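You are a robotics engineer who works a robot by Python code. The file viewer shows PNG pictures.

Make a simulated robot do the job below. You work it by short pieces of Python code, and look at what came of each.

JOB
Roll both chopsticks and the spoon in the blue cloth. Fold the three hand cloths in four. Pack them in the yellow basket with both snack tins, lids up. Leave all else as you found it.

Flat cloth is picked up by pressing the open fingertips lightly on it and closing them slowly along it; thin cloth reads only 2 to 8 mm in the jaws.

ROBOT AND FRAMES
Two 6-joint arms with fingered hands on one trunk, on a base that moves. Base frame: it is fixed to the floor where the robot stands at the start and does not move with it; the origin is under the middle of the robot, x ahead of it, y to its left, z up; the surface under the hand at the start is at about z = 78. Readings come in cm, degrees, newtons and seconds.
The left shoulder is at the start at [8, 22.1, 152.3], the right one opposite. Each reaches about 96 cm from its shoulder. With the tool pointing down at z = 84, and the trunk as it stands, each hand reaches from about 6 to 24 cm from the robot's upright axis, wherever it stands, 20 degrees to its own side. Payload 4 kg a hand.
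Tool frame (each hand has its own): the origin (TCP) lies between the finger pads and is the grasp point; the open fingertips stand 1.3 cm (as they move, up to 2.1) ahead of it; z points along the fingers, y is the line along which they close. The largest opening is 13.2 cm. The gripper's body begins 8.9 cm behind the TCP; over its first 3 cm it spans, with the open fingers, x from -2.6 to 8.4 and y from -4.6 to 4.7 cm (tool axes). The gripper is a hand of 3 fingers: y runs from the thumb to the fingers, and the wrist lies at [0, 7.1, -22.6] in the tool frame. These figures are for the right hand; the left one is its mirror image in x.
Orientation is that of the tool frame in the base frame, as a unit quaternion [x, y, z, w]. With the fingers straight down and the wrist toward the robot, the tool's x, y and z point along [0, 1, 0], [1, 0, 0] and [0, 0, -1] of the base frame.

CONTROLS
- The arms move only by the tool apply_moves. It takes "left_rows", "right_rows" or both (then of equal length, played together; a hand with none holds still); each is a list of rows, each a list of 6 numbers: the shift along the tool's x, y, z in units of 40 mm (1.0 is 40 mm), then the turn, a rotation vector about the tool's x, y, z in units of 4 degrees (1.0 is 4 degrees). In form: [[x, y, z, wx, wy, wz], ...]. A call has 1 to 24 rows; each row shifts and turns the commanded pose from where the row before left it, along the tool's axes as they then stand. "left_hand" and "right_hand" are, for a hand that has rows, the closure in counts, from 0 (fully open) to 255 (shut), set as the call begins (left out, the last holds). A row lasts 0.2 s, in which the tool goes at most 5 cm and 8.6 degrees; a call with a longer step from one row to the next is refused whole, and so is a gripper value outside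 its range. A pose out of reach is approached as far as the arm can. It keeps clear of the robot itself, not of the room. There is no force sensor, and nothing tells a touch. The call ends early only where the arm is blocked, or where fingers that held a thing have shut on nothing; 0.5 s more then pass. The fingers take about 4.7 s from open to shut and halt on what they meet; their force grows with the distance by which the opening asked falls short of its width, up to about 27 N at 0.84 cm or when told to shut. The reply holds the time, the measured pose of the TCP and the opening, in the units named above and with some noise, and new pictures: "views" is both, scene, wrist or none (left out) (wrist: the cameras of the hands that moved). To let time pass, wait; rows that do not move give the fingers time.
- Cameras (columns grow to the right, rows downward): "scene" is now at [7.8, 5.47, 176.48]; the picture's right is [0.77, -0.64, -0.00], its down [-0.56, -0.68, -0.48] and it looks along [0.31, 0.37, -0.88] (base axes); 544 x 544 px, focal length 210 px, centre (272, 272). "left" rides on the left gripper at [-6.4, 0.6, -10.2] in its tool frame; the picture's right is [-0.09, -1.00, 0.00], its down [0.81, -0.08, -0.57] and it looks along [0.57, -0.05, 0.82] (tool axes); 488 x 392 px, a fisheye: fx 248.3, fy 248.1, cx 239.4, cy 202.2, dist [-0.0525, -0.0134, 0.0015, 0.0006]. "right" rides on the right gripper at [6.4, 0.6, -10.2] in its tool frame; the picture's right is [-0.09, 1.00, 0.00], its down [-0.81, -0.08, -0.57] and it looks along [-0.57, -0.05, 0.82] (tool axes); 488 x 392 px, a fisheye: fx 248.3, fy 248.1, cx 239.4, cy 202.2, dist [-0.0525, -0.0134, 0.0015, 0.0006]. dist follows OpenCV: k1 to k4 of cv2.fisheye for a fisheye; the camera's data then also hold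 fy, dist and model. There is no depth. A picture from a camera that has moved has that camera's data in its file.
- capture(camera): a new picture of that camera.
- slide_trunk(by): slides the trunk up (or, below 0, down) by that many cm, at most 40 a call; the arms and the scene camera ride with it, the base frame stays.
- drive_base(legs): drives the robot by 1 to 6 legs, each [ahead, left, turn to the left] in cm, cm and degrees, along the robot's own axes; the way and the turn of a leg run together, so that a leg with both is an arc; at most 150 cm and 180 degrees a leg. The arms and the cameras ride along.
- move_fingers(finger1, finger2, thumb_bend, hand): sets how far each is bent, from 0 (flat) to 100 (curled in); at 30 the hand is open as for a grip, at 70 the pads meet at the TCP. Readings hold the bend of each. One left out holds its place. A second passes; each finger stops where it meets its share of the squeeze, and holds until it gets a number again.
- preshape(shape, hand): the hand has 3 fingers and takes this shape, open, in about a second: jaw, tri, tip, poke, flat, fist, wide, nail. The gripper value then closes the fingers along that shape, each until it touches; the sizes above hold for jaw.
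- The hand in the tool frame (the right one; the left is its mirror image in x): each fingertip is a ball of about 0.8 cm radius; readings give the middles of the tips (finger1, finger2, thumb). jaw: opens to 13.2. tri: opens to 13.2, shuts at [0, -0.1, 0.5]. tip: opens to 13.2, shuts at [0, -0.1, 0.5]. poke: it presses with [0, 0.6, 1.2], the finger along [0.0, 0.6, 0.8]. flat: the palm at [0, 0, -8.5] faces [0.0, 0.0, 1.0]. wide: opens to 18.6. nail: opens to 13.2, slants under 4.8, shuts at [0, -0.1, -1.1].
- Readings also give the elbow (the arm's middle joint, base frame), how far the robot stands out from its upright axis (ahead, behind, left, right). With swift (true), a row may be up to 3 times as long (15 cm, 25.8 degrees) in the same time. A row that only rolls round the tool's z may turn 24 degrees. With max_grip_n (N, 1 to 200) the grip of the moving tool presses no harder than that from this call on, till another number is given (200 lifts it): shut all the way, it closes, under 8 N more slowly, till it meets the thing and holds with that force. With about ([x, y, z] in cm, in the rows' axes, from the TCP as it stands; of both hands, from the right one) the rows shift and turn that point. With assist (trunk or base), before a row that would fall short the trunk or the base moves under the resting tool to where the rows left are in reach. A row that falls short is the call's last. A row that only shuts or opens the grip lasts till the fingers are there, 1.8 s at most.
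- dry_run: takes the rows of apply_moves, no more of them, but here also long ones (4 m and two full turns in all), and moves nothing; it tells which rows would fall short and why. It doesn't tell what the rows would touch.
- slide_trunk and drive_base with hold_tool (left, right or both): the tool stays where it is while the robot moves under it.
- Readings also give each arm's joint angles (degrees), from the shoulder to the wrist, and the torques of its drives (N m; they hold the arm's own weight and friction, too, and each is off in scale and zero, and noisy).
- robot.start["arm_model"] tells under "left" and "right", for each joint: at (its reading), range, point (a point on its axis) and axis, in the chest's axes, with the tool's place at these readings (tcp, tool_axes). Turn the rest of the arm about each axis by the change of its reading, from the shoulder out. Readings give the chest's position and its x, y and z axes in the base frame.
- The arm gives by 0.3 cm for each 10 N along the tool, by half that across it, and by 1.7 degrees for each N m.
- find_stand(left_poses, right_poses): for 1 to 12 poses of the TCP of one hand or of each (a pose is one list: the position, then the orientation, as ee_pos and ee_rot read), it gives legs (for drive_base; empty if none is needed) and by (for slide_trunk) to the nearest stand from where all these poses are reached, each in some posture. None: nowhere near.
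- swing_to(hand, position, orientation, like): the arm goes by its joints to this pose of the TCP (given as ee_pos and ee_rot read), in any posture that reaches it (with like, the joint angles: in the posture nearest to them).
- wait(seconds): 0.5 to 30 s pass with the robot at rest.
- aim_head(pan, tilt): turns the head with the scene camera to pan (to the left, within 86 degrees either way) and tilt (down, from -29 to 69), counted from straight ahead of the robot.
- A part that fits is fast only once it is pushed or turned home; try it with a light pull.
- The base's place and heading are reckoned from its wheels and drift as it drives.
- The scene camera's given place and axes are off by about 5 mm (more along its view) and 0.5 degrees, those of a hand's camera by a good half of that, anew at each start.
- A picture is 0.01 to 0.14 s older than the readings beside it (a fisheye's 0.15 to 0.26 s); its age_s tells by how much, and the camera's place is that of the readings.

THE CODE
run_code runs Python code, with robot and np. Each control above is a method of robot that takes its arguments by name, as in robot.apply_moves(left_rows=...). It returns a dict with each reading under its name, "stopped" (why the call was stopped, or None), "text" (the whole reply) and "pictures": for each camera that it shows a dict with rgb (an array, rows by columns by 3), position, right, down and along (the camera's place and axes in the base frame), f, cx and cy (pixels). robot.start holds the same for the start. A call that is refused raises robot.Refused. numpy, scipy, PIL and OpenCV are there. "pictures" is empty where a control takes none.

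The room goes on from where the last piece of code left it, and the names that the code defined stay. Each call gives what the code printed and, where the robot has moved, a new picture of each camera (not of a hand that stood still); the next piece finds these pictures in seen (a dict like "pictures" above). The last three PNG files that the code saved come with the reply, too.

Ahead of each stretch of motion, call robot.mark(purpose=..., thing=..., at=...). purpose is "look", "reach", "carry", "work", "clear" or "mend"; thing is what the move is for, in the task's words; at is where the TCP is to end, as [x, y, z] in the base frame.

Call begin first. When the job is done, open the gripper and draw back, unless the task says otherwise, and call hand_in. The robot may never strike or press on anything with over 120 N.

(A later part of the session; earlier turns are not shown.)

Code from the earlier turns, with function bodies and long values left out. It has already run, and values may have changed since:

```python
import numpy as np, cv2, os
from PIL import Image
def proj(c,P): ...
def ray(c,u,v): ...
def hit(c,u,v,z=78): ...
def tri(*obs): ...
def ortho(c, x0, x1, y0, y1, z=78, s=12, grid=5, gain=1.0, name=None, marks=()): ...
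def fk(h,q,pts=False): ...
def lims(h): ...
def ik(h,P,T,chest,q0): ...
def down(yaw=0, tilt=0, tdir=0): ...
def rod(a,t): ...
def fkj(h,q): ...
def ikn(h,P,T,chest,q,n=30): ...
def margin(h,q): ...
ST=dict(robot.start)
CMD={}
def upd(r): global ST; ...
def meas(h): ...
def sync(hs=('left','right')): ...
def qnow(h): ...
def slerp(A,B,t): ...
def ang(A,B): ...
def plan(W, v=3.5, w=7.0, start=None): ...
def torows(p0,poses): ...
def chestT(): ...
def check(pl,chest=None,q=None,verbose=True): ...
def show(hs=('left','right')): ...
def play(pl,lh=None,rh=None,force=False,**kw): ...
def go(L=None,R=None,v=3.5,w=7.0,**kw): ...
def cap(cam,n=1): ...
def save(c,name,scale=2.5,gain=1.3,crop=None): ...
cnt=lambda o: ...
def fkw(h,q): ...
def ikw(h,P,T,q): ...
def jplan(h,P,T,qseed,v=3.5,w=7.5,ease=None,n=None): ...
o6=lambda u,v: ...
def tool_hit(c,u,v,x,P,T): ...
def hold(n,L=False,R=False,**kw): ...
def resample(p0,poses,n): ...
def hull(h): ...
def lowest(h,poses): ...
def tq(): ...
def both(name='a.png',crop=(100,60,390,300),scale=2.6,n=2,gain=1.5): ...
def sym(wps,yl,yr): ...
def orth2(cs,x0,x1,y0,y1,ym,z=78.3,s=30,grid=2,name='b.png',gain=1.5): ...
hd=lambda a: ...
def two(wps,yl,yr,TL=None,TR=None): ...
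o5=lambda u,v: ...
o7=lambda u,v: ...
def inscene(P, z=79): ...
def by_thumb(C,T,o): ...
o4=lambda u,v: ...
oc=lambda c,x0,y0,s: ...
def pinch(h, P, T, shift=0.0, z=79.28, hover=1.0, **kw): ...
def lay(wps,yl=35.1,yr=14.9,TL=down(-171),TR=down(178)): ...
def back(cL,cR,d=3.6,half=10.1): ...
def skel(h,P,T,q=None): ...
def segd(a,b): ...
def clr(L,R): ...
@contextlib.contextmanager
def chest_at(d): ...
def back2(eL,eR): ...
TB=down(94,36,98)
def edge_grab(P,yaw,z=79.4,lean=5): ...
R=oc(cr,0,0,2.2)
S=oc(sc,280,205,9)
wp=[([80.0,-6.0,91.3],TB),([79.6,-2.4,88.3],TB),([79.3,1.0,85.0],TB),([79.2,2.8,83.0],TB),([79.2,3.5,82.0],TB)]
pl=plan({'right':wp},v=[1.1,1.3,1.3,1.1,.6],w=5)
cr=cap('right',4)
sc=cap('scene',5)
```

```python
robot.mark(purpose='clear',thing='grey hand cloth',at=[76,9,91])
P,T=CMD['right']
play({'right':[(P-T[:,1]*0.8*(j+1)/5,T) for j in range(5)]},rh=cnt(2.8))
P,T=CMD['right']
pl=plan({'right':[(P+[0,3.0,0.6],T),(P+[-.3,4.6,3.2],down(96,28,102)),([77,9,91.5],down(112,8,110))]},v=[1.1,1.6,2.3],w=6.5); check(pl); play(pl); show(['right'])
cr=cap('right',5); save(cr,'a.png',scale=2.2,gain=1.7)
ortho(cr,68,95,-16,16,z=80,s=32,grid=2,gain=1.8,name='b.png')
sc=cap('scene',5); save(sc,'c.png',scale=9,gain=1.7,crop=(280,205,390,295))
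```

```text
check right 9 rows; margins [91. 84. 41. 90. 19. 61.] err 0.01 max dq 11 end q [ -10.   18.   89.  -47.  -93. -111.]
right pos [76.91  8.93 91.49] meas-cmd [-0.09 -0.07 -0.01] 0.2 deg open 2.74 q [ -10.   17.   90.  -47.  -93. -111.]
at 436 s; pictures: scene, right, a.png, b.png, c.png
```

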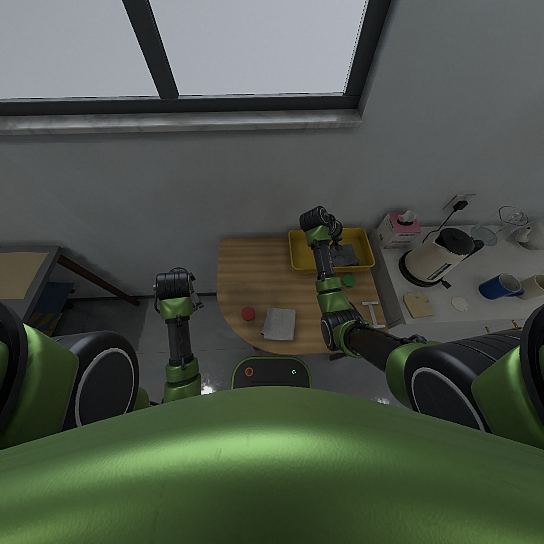

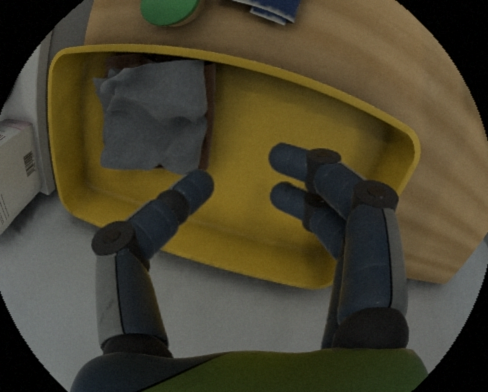

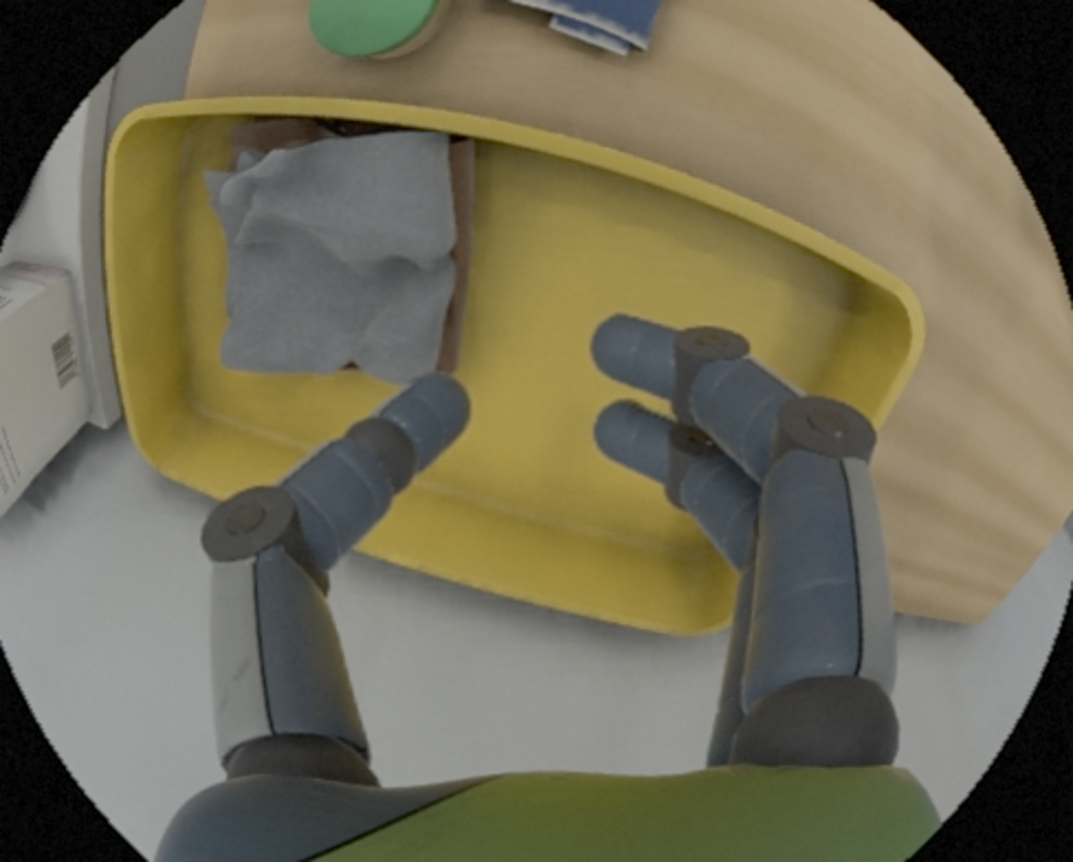

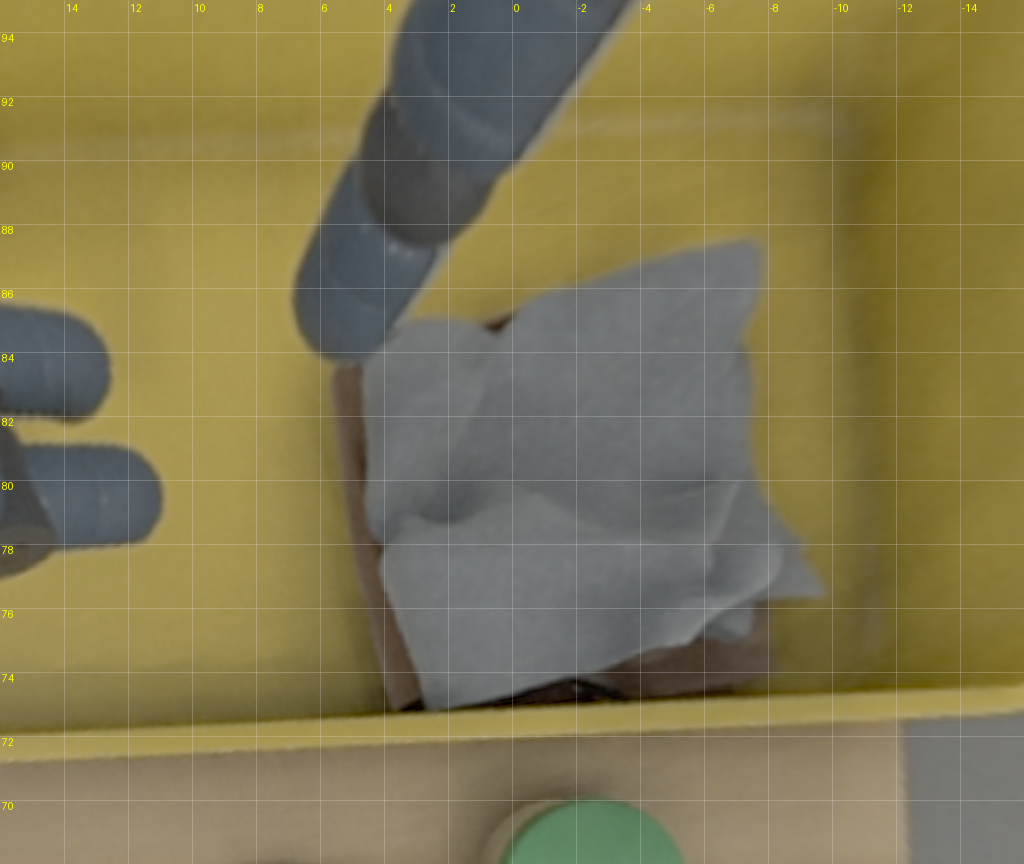

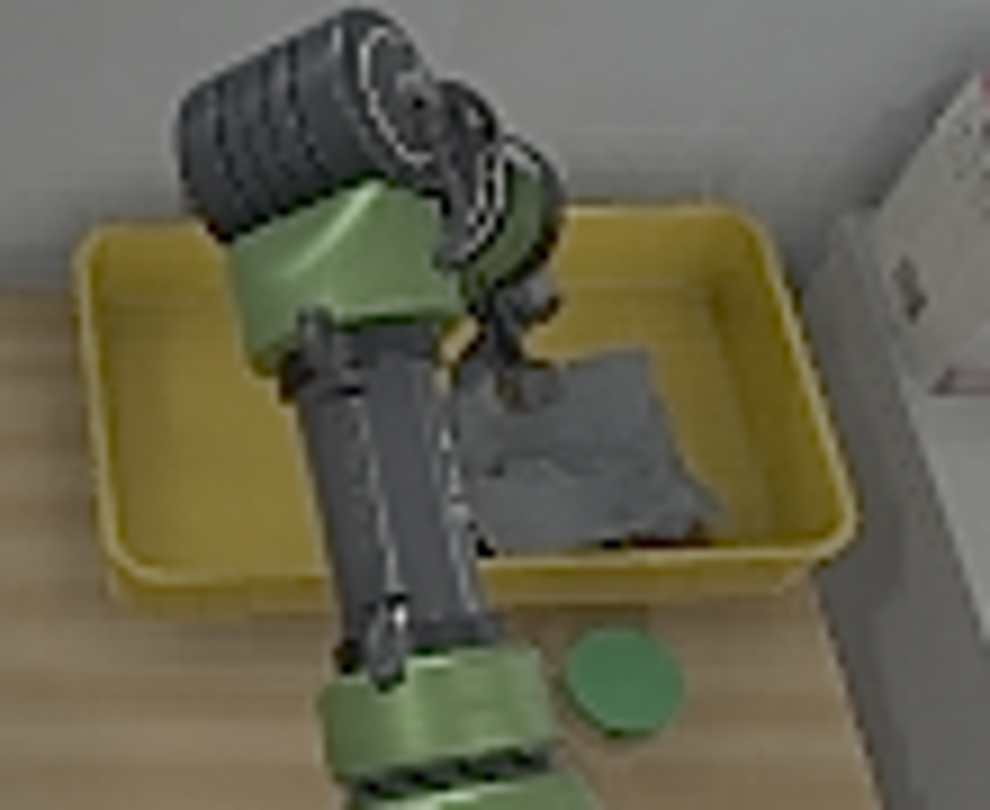

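```python
c1=cr
robot.mark(purpose='reach',thing='white hand cloth: its folded edge',at=[43,29.5,79.4])
pl=plan({'right':[([69,14,90],down(126,6,125))]},v=3.2,w=7.5); check(pl); play(pl)
c2=cap('right',6)
for z,n in ((80.5,'a.png'),(82.5,'b.png')):
    A=np.array(ortho(c1,70,92,-13,9,z=z,s=26,grid=2,gain=1.8)); B=np.array(ortho(c2,70,92,-13,9,z=z,s=26,grid=2,gain=1.8))
    Image.fromarray(np.hstack([A,B])).save(n)
save(c2,'c.png',scale=5,gain=1.8,crop=(30,30,230,220))
```

```text
check right 3 rows; margins [ 90.  70.  42. 118.  23.  55.] err 0.00 max dq 5 end q [ -17.    4.  105.  -43.  -91. -117.]
at 437 s; pictures: scene, right, a.png, b.png, c.png
```

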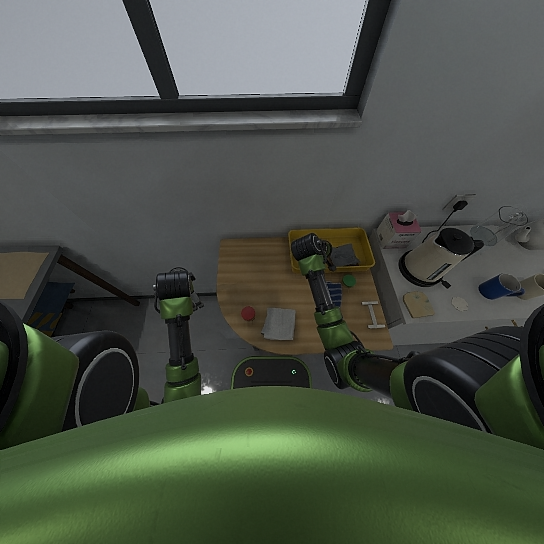

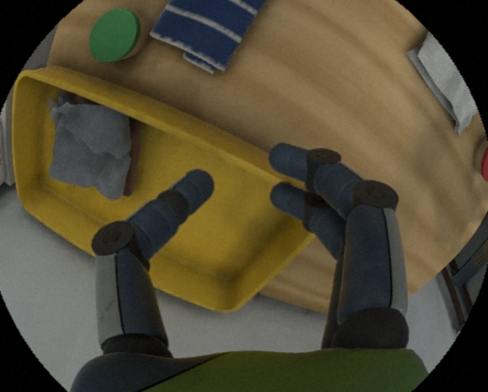

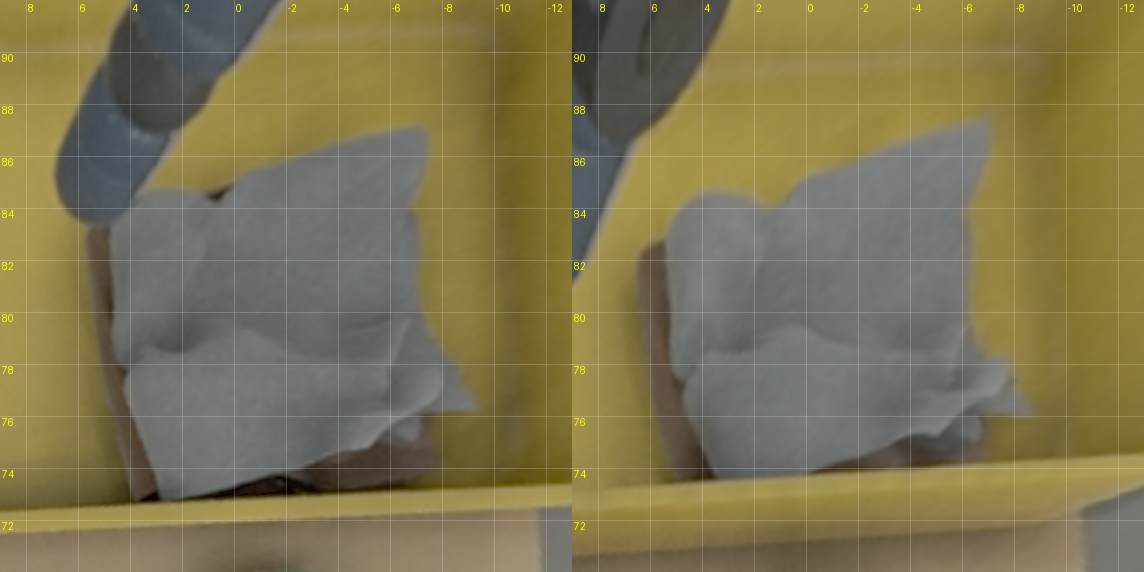

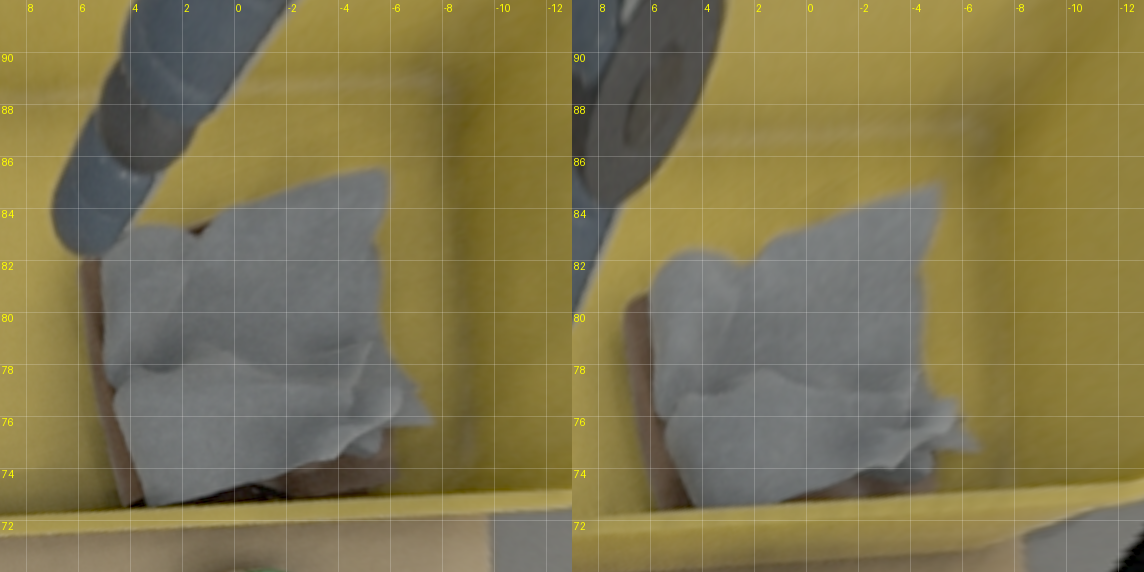

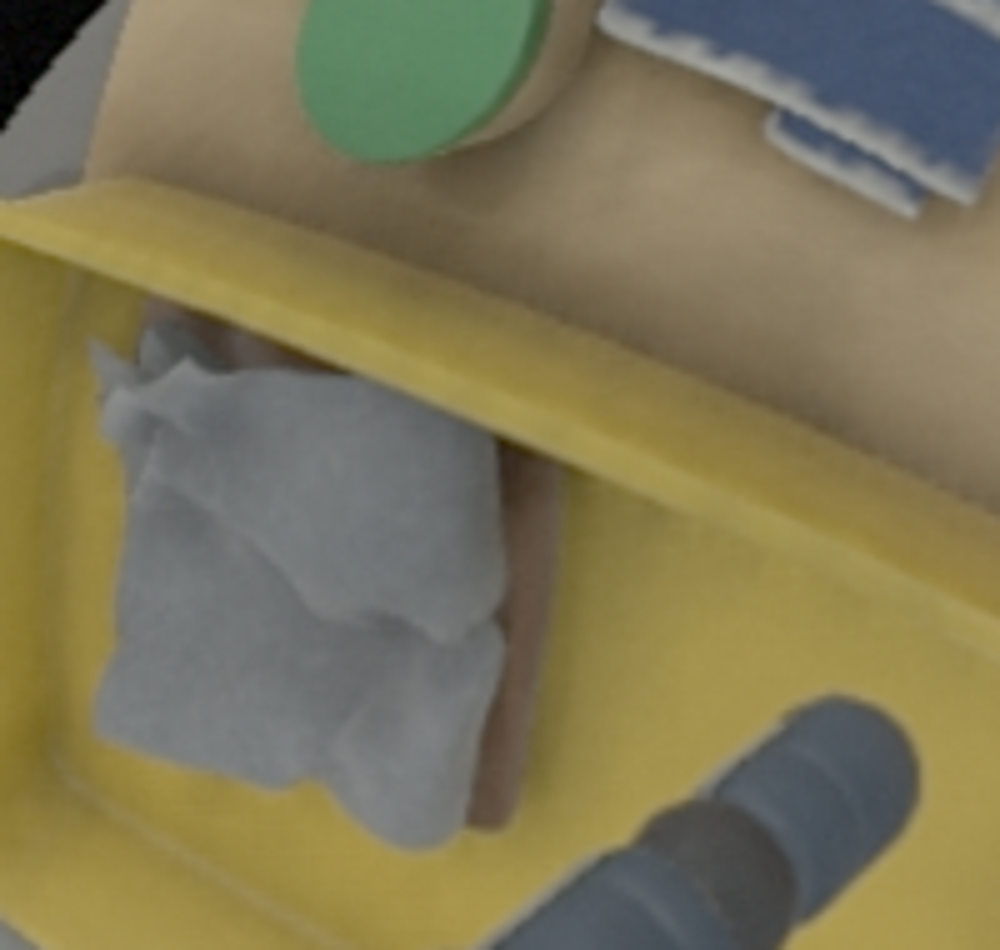

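```python
TG=down(175,5,175)
wp=[([54,24,88],down(156,5,155)),([43.2,29.3,83.2],TG)]
print(robot.dry_run(right_rows=torows(CMD['right'],[(np.array(p,float),t) for p,t in wp+[([42.9,29.3,79.4],TG)]]))['text'])
clr(CMD['left'],wp[-1])
pl=plan({'right':wp},v=[3.2,2.4],w=7.5); check(pl); play(pl,rh=cnt(3.0)); show(['right'])
cr=cap('right',5); save(cr,'a.png',scale=2.4,gain=1.5)
ortho(cr,36,60,18,50,z=79,s=32,grid=2,gain=1.5,name='b.png',marks=[meas('right')[0]])
```

```text
every row is in reach
right fingertips at the last pose, as now bent (base frame): [[40.6, 28.3, 78.7], [40.8, 30.7, 78.6], [45.2, 29.1, 79.2]]
qL [   8.  -19.  133.  -14.  -77. -159.] m 13.0 e0.0 qR [ -66.  -25.  120.  -42.  -81. -108.] m 27.0 e0.0 [(np.float64(25.1), 'fore', 'body'), (np.float64(25.1), 'fore', 'fore'), (np.float64(25.1), 'fore', 'wrist')]
 check right 12 rows; margins [ 41.  41.  25. 122.  26.  52.] err 0.00 max dq 5 end q [ -66.  -25.  120.  -42.  -81. -108.]
right pos [43.11 29.25 83.18] meas-cmd [-0.09 -0.05 -0.02] 0.1 deg open 2.9 q [ -66.  -25.  121.  -43.  -81. -107.]
at 440 s; pictures: scene, right, a.png, b.png
```

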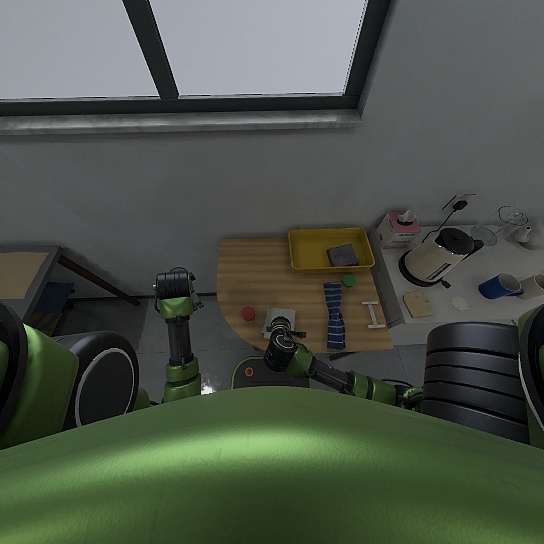

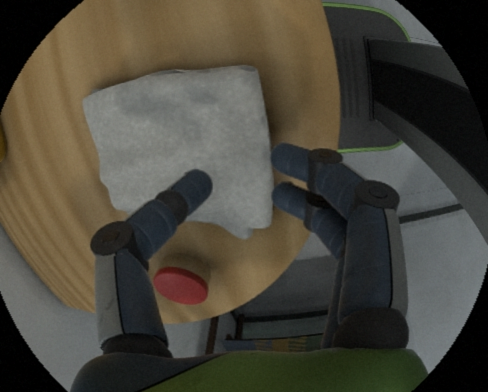

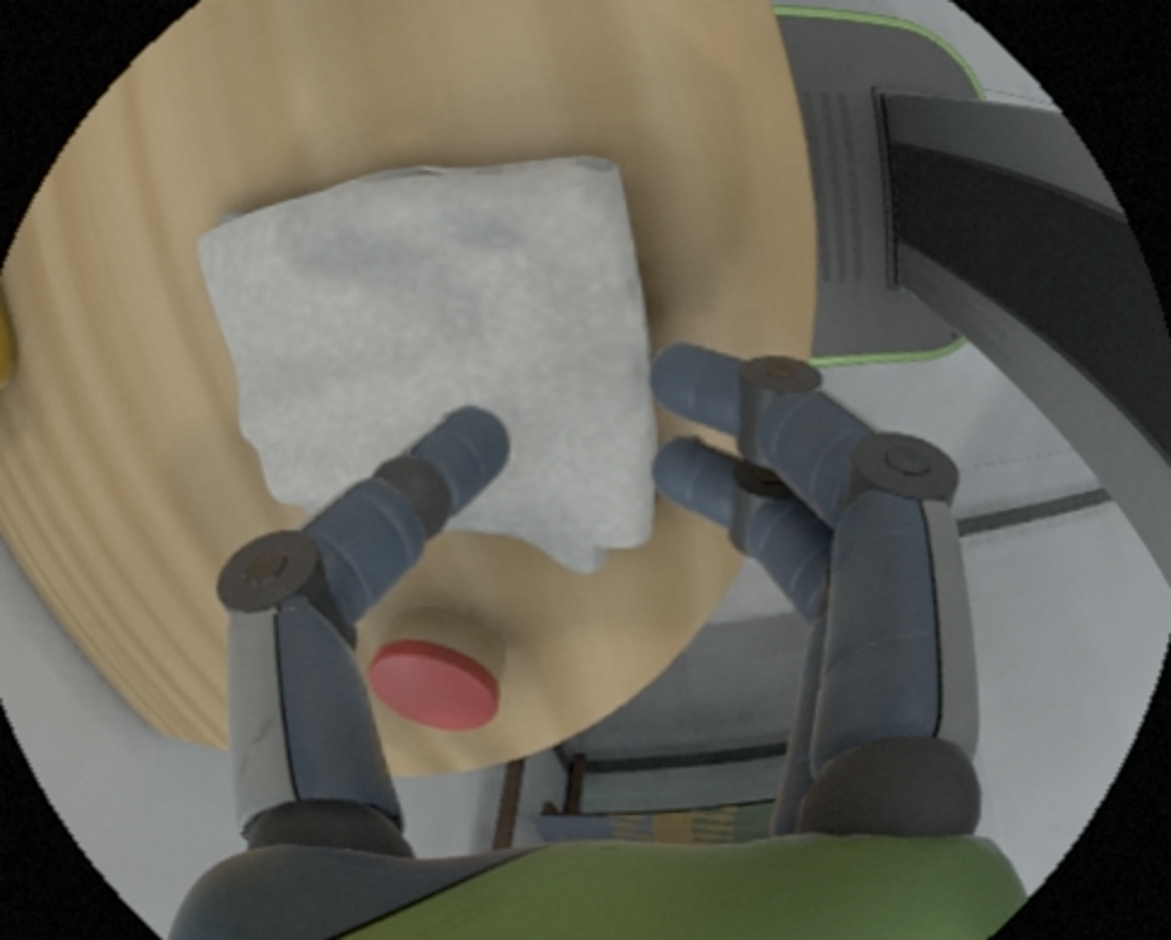

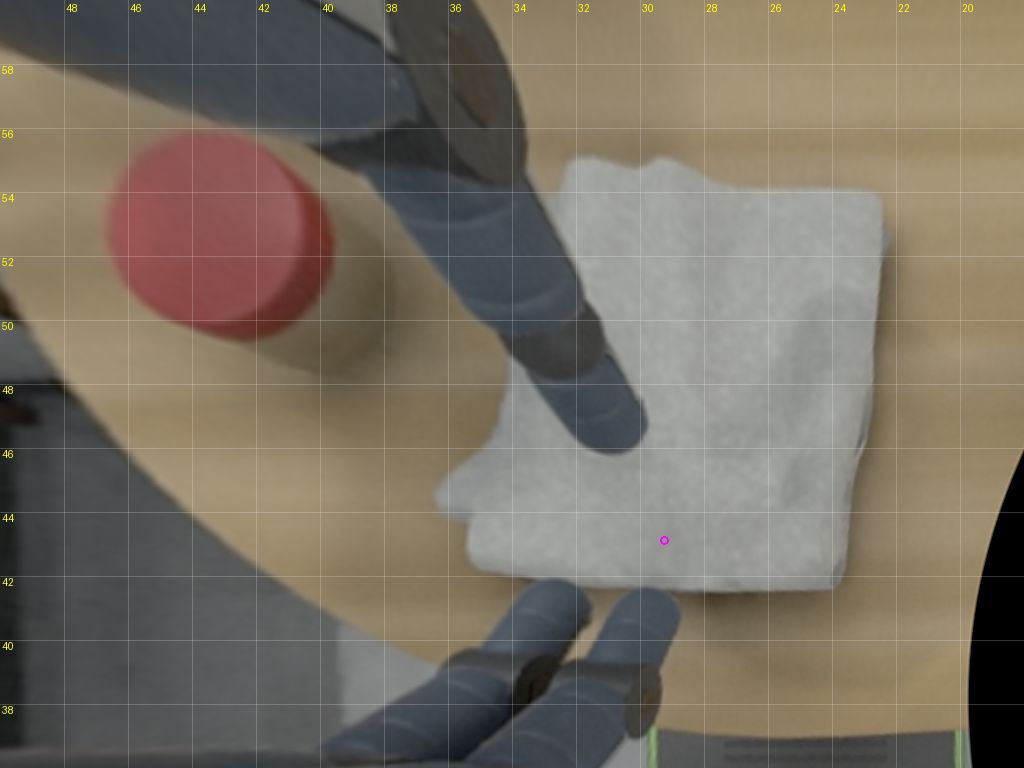

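```python
edge_grab([42.95,28.8],176)
robot.mark(purpose='carry',thing='white hand cloth into the yellow basket',at=[45,28.7,83.5])
go(R=[(CMD['right'][0]+[0.6,0,4],None)],v=1.0); print(ST['right_fingertips'])
cr=cap('right',4); save(cr,'b.png',scale=3.2,gain=1.4,crop=(70,30,400,310))
cl=cap('left',4); save(cl,'a.png',scale=4,gain=1.4,crop=(20,120,260,340))
```

```text
right pos [44.27 28.79 79.67] meas-cmd [-0.15  0.09  0.27] 0.2 deg open 0.0 q [ -63.  -25.  115.  -42.  -73. -107.]
[[1.14, 0.95, 0.64], [-1.19, 1.04, 0.7], [-0.05, -1.03, 0.52]]
[[1.25, 0.57, 0.42], [-1.21, 0.74, 0.52], [0.09, -0.63, 0.33]]
at 446 s; pictures: scene, right, b.png, a.png
```

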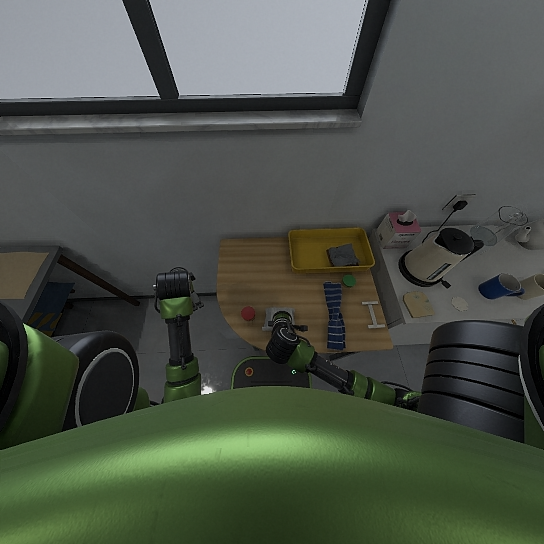

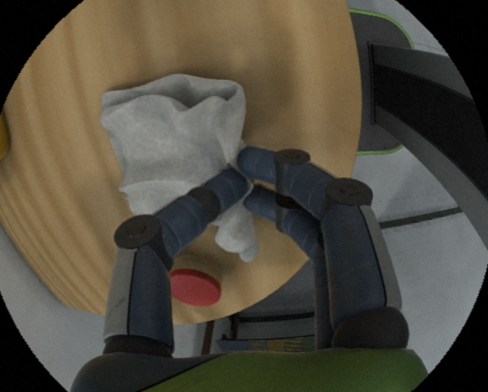

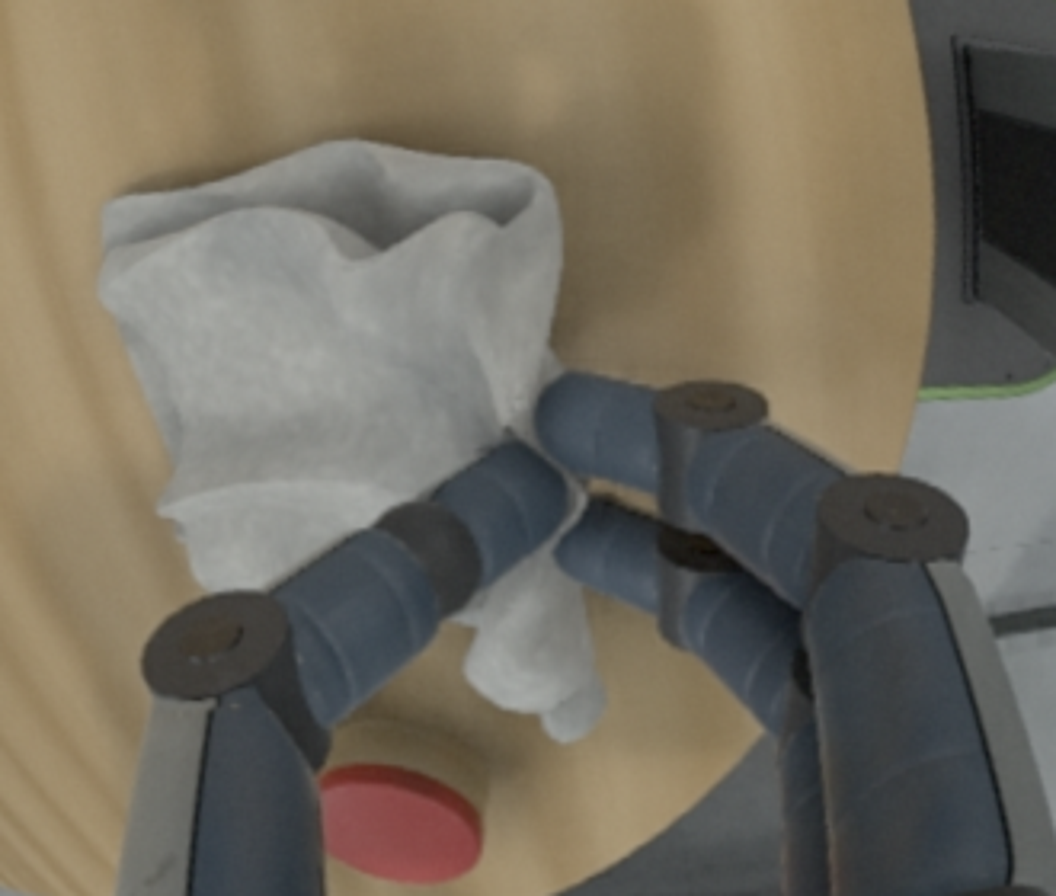

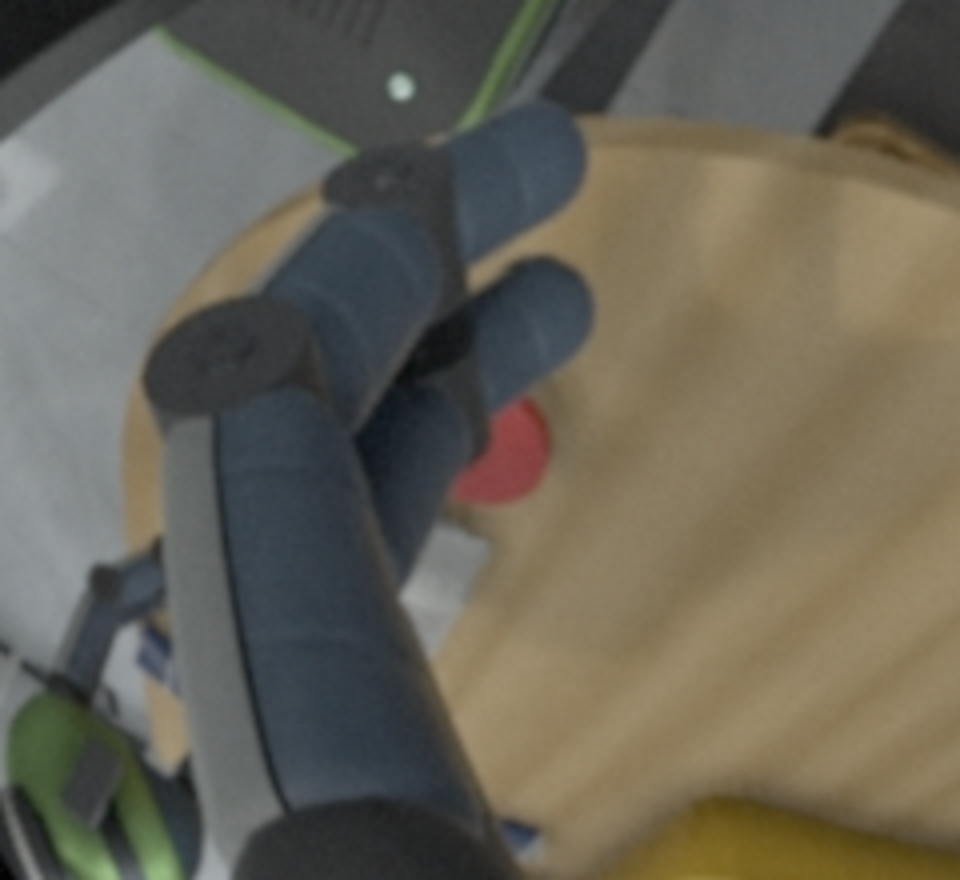

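```python
wp=[([48.5,28.4,89.5],down(175,3,175)),([54,27,95],down(166)),([66,17,98.5],down(134)),([77.5,4,98],down(100,14,95)),([79.6,-3.5,96.3],down(93,28,94)),([79.6,-7.0,94.5],down(93,33,95))]
P0,T0=CMD['left']; TLt=down(-165)
lw=[(P0,T0),(P0,T0),([54.5,57,91.5],down(-153)),([53.2,48,88.5],down(-160)),([52.7,43.5,86.5],down(-164)),([52.5,42,85.5],TLt)]
pl=plan({'right':wp,'left':lw},v=[1.6,2.2,3,3,2.2,1.4],w=6.5); check(pl)
for i in range(6,len(pl['left']),4): clr(pl['left'][i],pl['right'][i])
play(pl); show(); print(ST['right_fingertips'])
cr=cap('right',4); save(cr,'a.png',scale=2.2,gain=1.5)
sc=cap('scene',5); save(sc,'c.png',scale=9,gain=1.5,crop=(280,205,390,295))
cl=cap('left',4); ortho(cl,45,60,34,50,z=80.4,s=50,grid=1,gain=1.4,name='b.png',marks=[meas('left')[0]])
```

```text
check right 28 rows; margins [48. 42. 17. 91. 12. 36.] err 0.00 max dq 6 end q [ -2.  24.  74. -73. -90. -97.]
 check left 28 rows; margins [ 73.  43.  14. 134.  38.  13.] err 0.01 max dq 4 end q [ -34.  -20.  122.  -30.  -76. -130.]
qL [   8.  -19.  133.  -14.  -77. -159.] m 13.0 e0.0 qR [ -46.  -15.  129.  -33.  -88. -132.] m 18.0 e0.0 [(np.float64(27.7), 'fore', 'body'), (np.float64(27.7), 'fore', 'fore'), (np.float64(27.7), 'fore', 'wrist')]
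qL [   5.  -20.  133.  -15.  -77. -158.] m 14.0 e0.0 qR [ -32.   -5.  128.  -33.  -97. -135.] m 18.0 e0.0 [(np.float64(30.0), 'body', 'body'), (np.float64(30.0), 'body', 'fore'), (np.float64(30.0), 'body', 'wrist')]
qL [  -0.  -21.  133.  -18.  -76. -154.] m 14.0 e0.0 qR [ -19.    7.  119.  -37. -103. -131.] m 12.0 e0.0 [(np.float64(34.4), 'body', 'fore'), (np.float64(34.4), 'fore', 'fore'), (np.float64(34.4), 'wrist', 'fore')]
qL [ -15.  -23.  131.  -23.  -76. -144.] m 16.0 e0.0 qR [ -11.   17.  102.  -50. -102. -120.] m 13.0 e0.0 [(np.float64(33.7), 'body', 'fore'), (np.float64(33.7), 'fore', 'fore'), (np.float64(33.7), 'wrist', 'fore')]
qL [ -26.  -22.  127.  -28.  -76. -136.] m 20.0 e0.0 qR [  -6.   24.   85.  -62.  -98. -107.] m 17.0 e0.0 [(np.float64(32.1), 'body', 'fore'), (np.float64(32.1), 'fore', 'fore'), (np.float64(32.1), 'wrist', 'fore')]
qL [ -33.  -21.  123.  -30.  -76. -131.] m 24.0 e0.0 qR [ -2.  25.  75. -71. -92. -99.] m 23.0 e0.0 [(np.float64(31.1), 'body', 'fore'), (np.float64(31.2), 'fore', 'fore'), (np.float64(31.2), 'wrist', 'fore')]
left pos [52.5  41.92 85.54] meas-cmd [ 0.   -0.08  0.04] 0.4 deg open 7.56 q [ -35.  -20.  123.  -31.  -77. -129.]
right pos [79.55 -7.03 94.37] meas-cmd [-0.05 -0.03 -0.13] 0.2 deg open 0.0 q [ -1.  23.  76. -73. -90. -98.]
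[[1.25, 0.57, 0.42], [-1.11, 0.58, 0.53], [-0.01, -0.45, 0.31]]
at 453 s; pictures: scene, right, left, a.png, c.png, b.png
```

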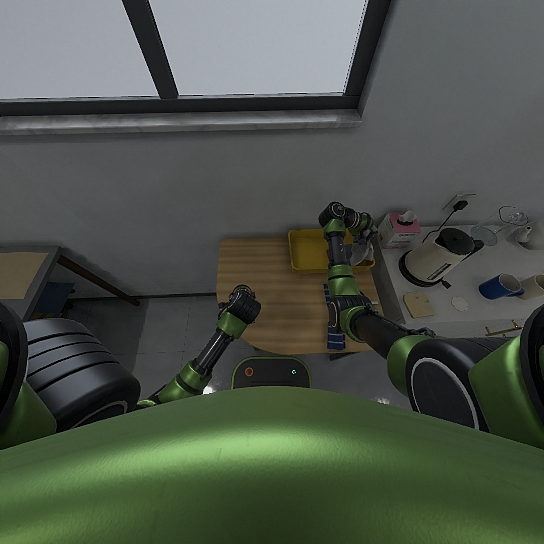

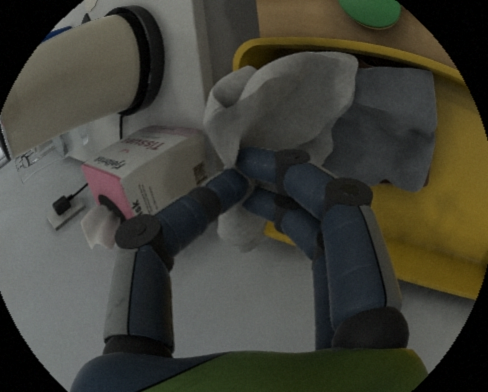

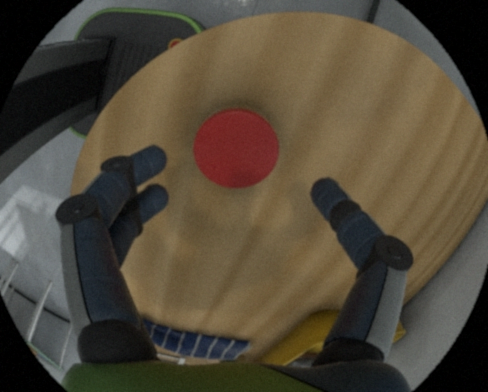

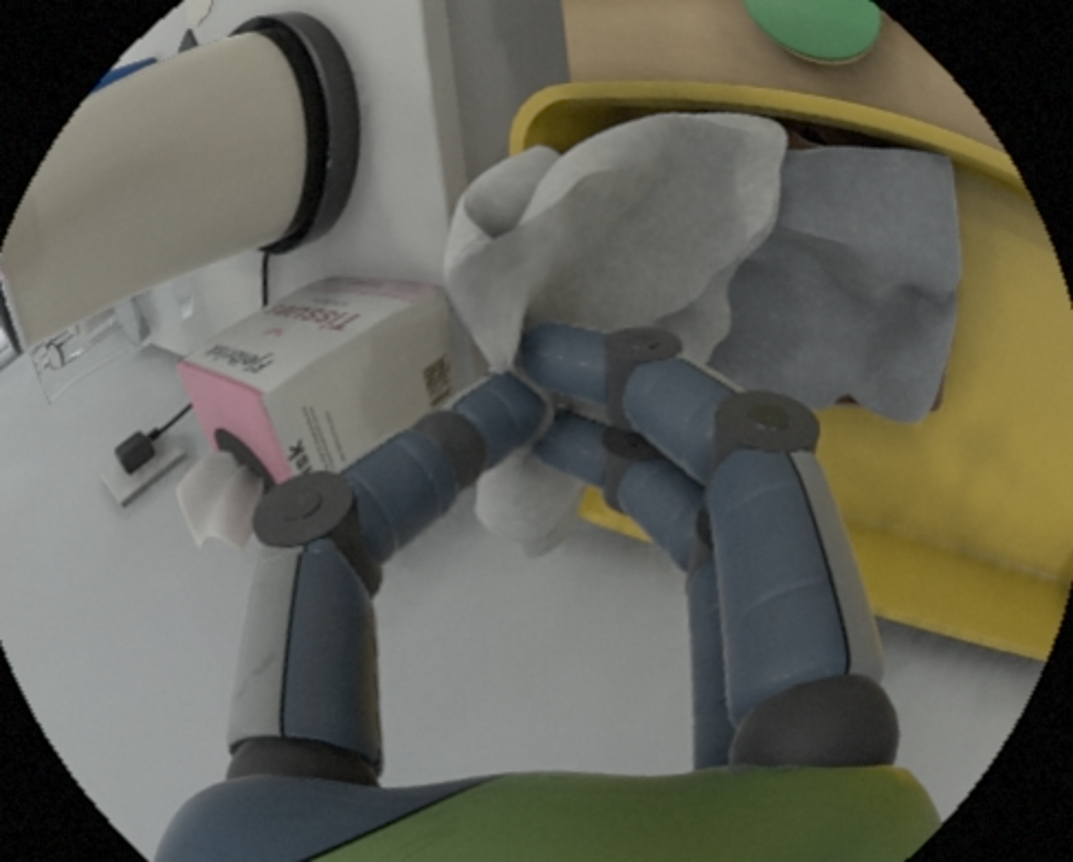

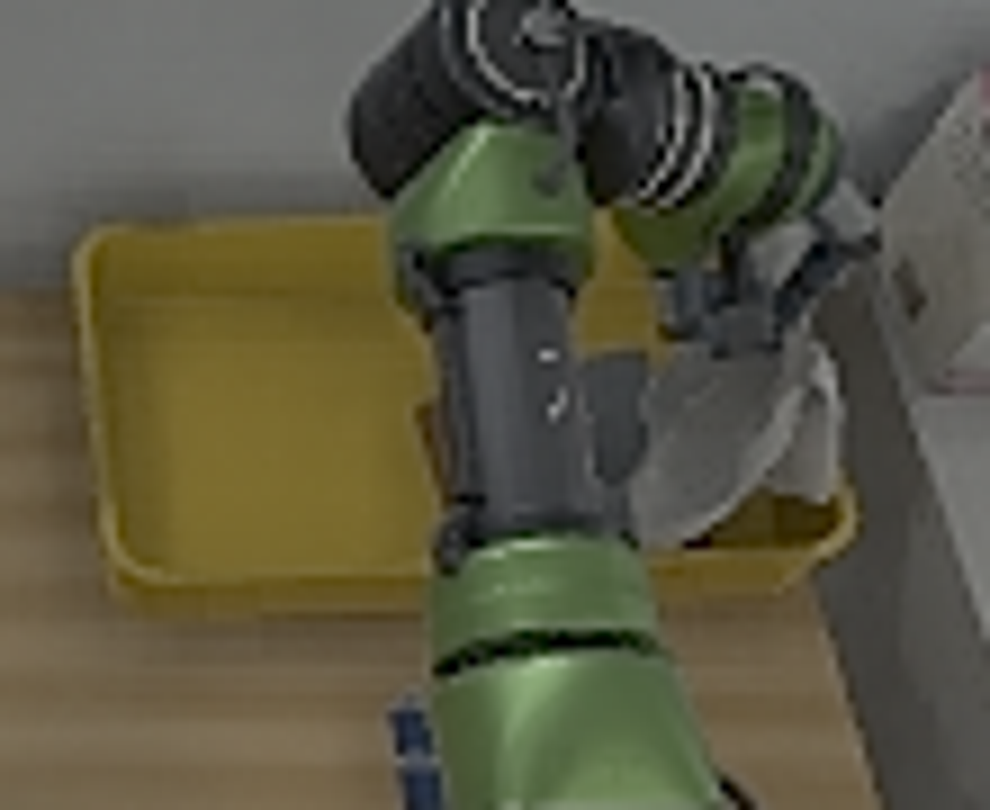

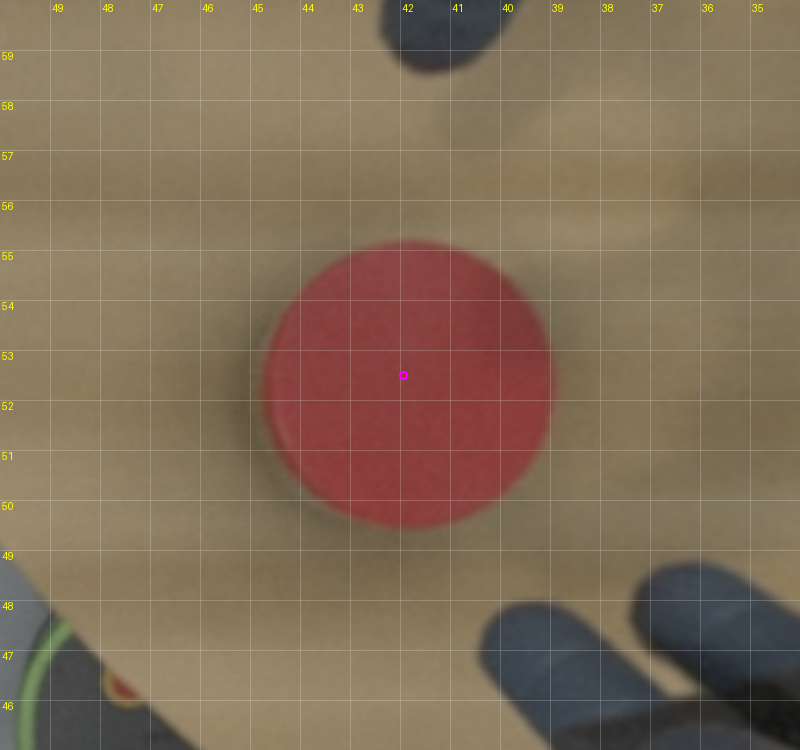

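```python
cr=cap('right',8); sc=cap('scene',8)
save(cr,'a.png',scale=6,gain=1.4,crop=(195,35,385,260)); save(sc,'c.png',scale=24,gain=1.5,crop=(340,222,382,275))
R=oc(cr,0,0,2.2); S=oc(sc,280,205,9)
for a,b in (((785,130),(650,545)),((775,215),(632,480)),((728,335),(645,405)),((550,150),(828,500)),((470,215),(815,355))):
    X,e=tri(R(*a),S(*b)); print(X.round(1),e)
```

```text
[73.4 -3.5 84.1] [array([0.7, 0.5]), array([0.1, 0.1])]
[76.6 -3.3 84.6] [array([4. , 4.3]), array([0.8, 0.5])]
[81.8 -4.9 83.7] [array([0.8, 2.1]), array([0.3, 0.3])]
[ 74.9 -11.6  85.7] [array([-2.7,  0.3]), array([-0.5,  0.2])]
[74.2 -5.4 98.4] [array([-18.8,  10.8]), array([-1.1,  0.9])]
at 453 s; pictures: a.png, c.png
```

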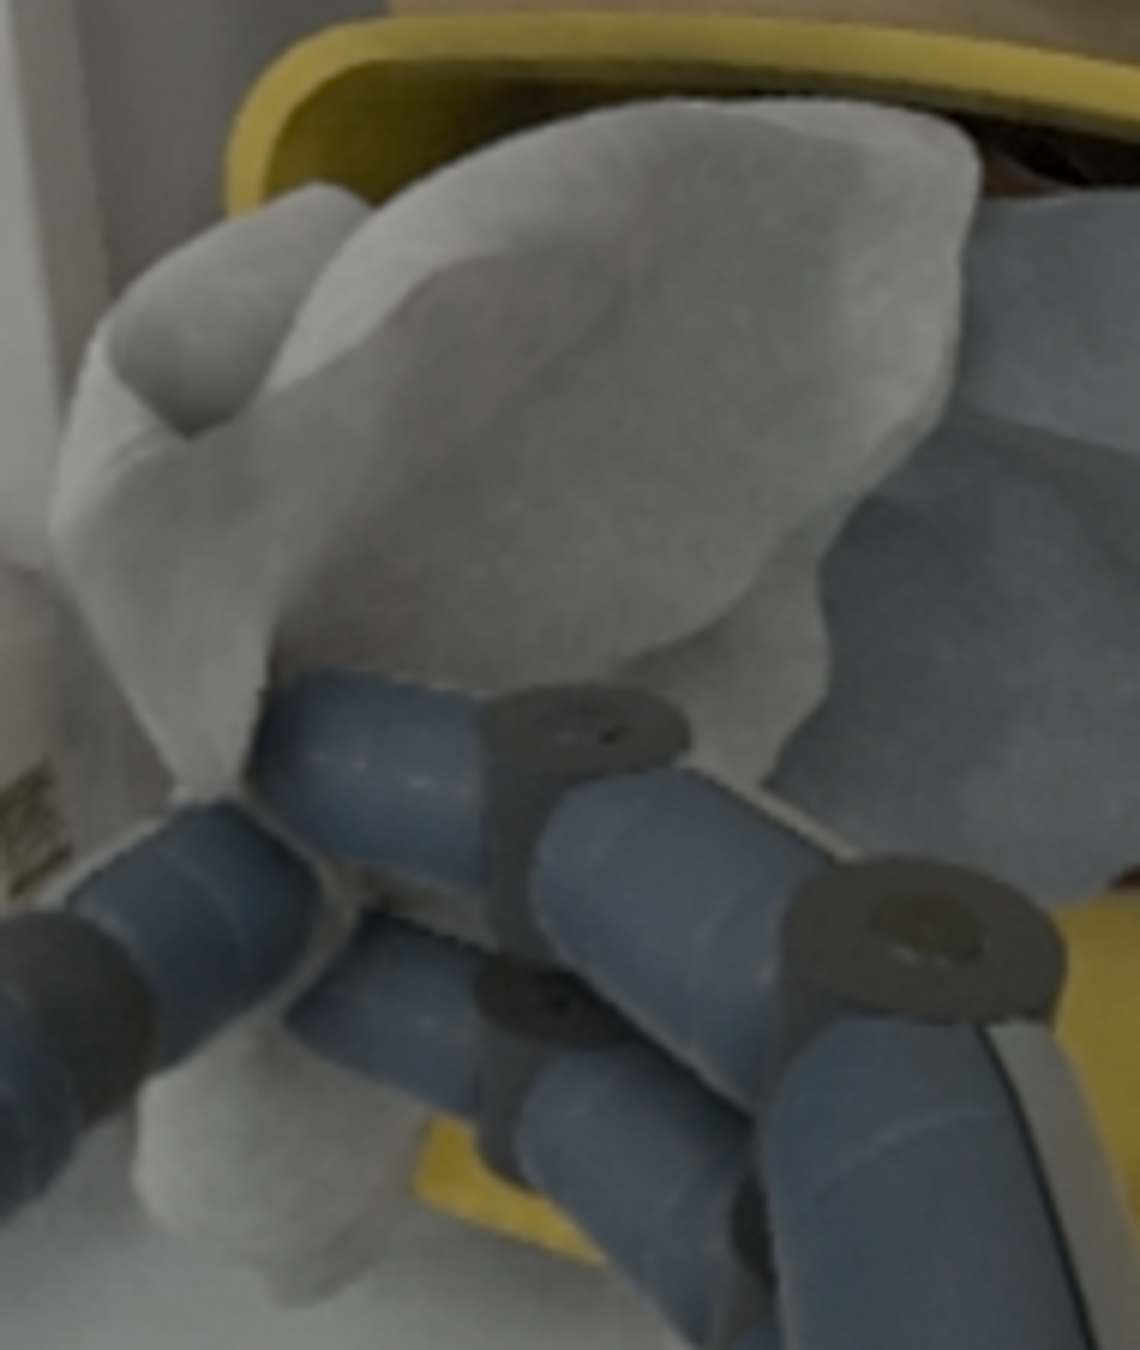

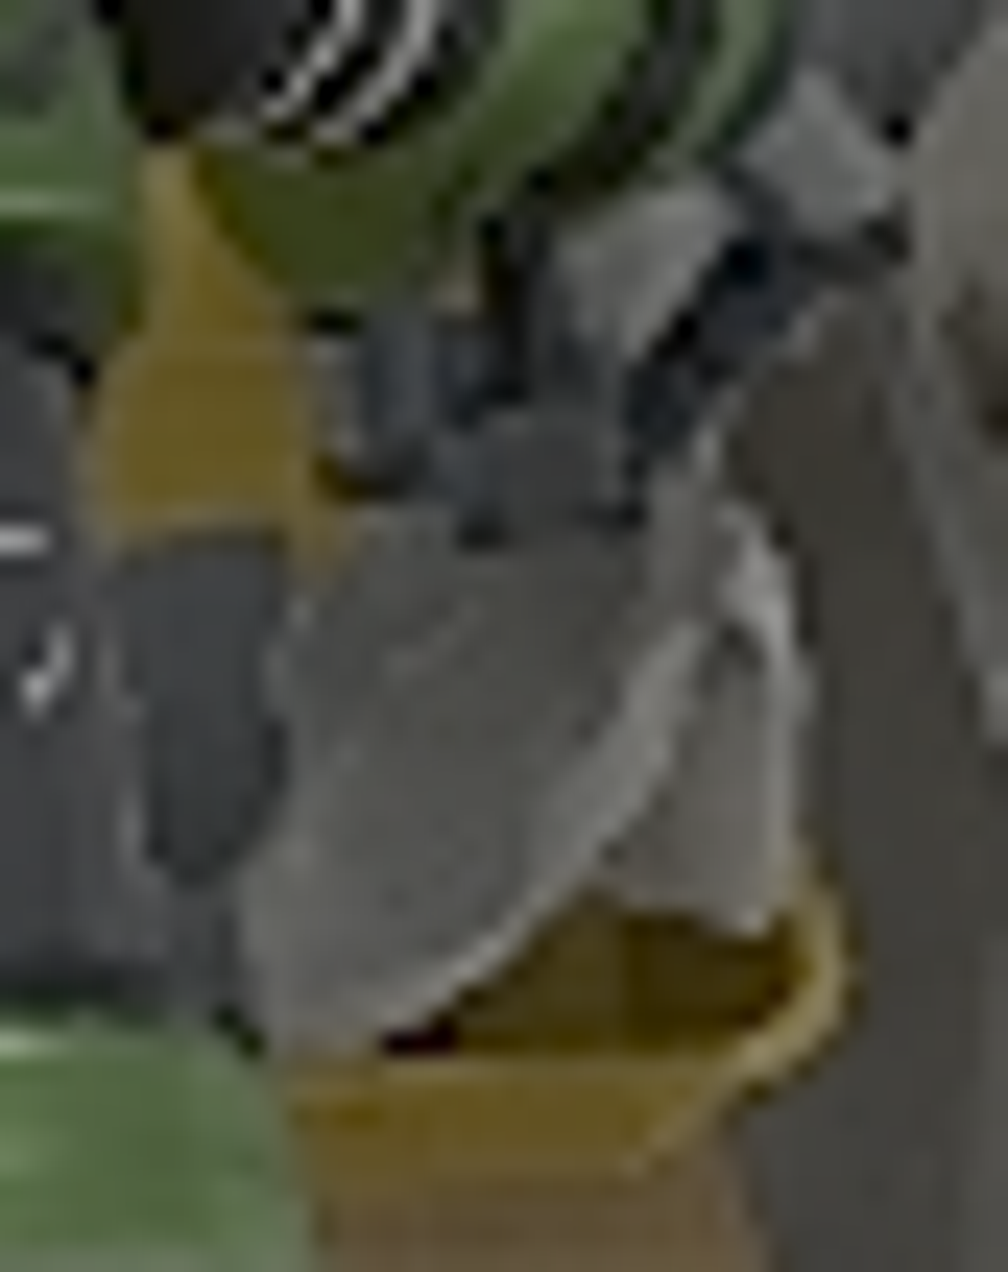

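```python
wp=[([79.9,-8.8,92.2],TB),([79.9,-8.4,90.9],TB),([79.8,-3.5,91.0],TB),([79.6,0.6,89.0],TB)]
pl=plan({'right':wp},v=[1.1,.8,1.2,1.2],w=5); check(pl); play(pl); show(['right']); print(ST['right_fingertips'])
cr=cap('right',4); save(cr,'a.png',scale=3.2,gain=1.5,crop=(60,10,400,290))
sc=cap('scene',5); save(sc,'c.png',scale=14,gain=1.5,crop=(315,220,385,280))
```

```text
check right 14 rows; margins [96. 89. 60. 88. 21. 76.] err 0.01 max dq 2 end q [-11.  25.  62. -76. -94. -84.]
right pos [79.42  0.61 88.96] meas-cmd [-0.18  0.01 -0.04] 0.2 deg open 0.0 q [-10.  24.  64. -76. -94. -84.]
[[1.25, 0.57, 0.42], [-1.11, 0.58, 0.53], [-0.01, -0.45, 0.31]]
at 457 s; pictures: scene, right, a.png, c.png
```

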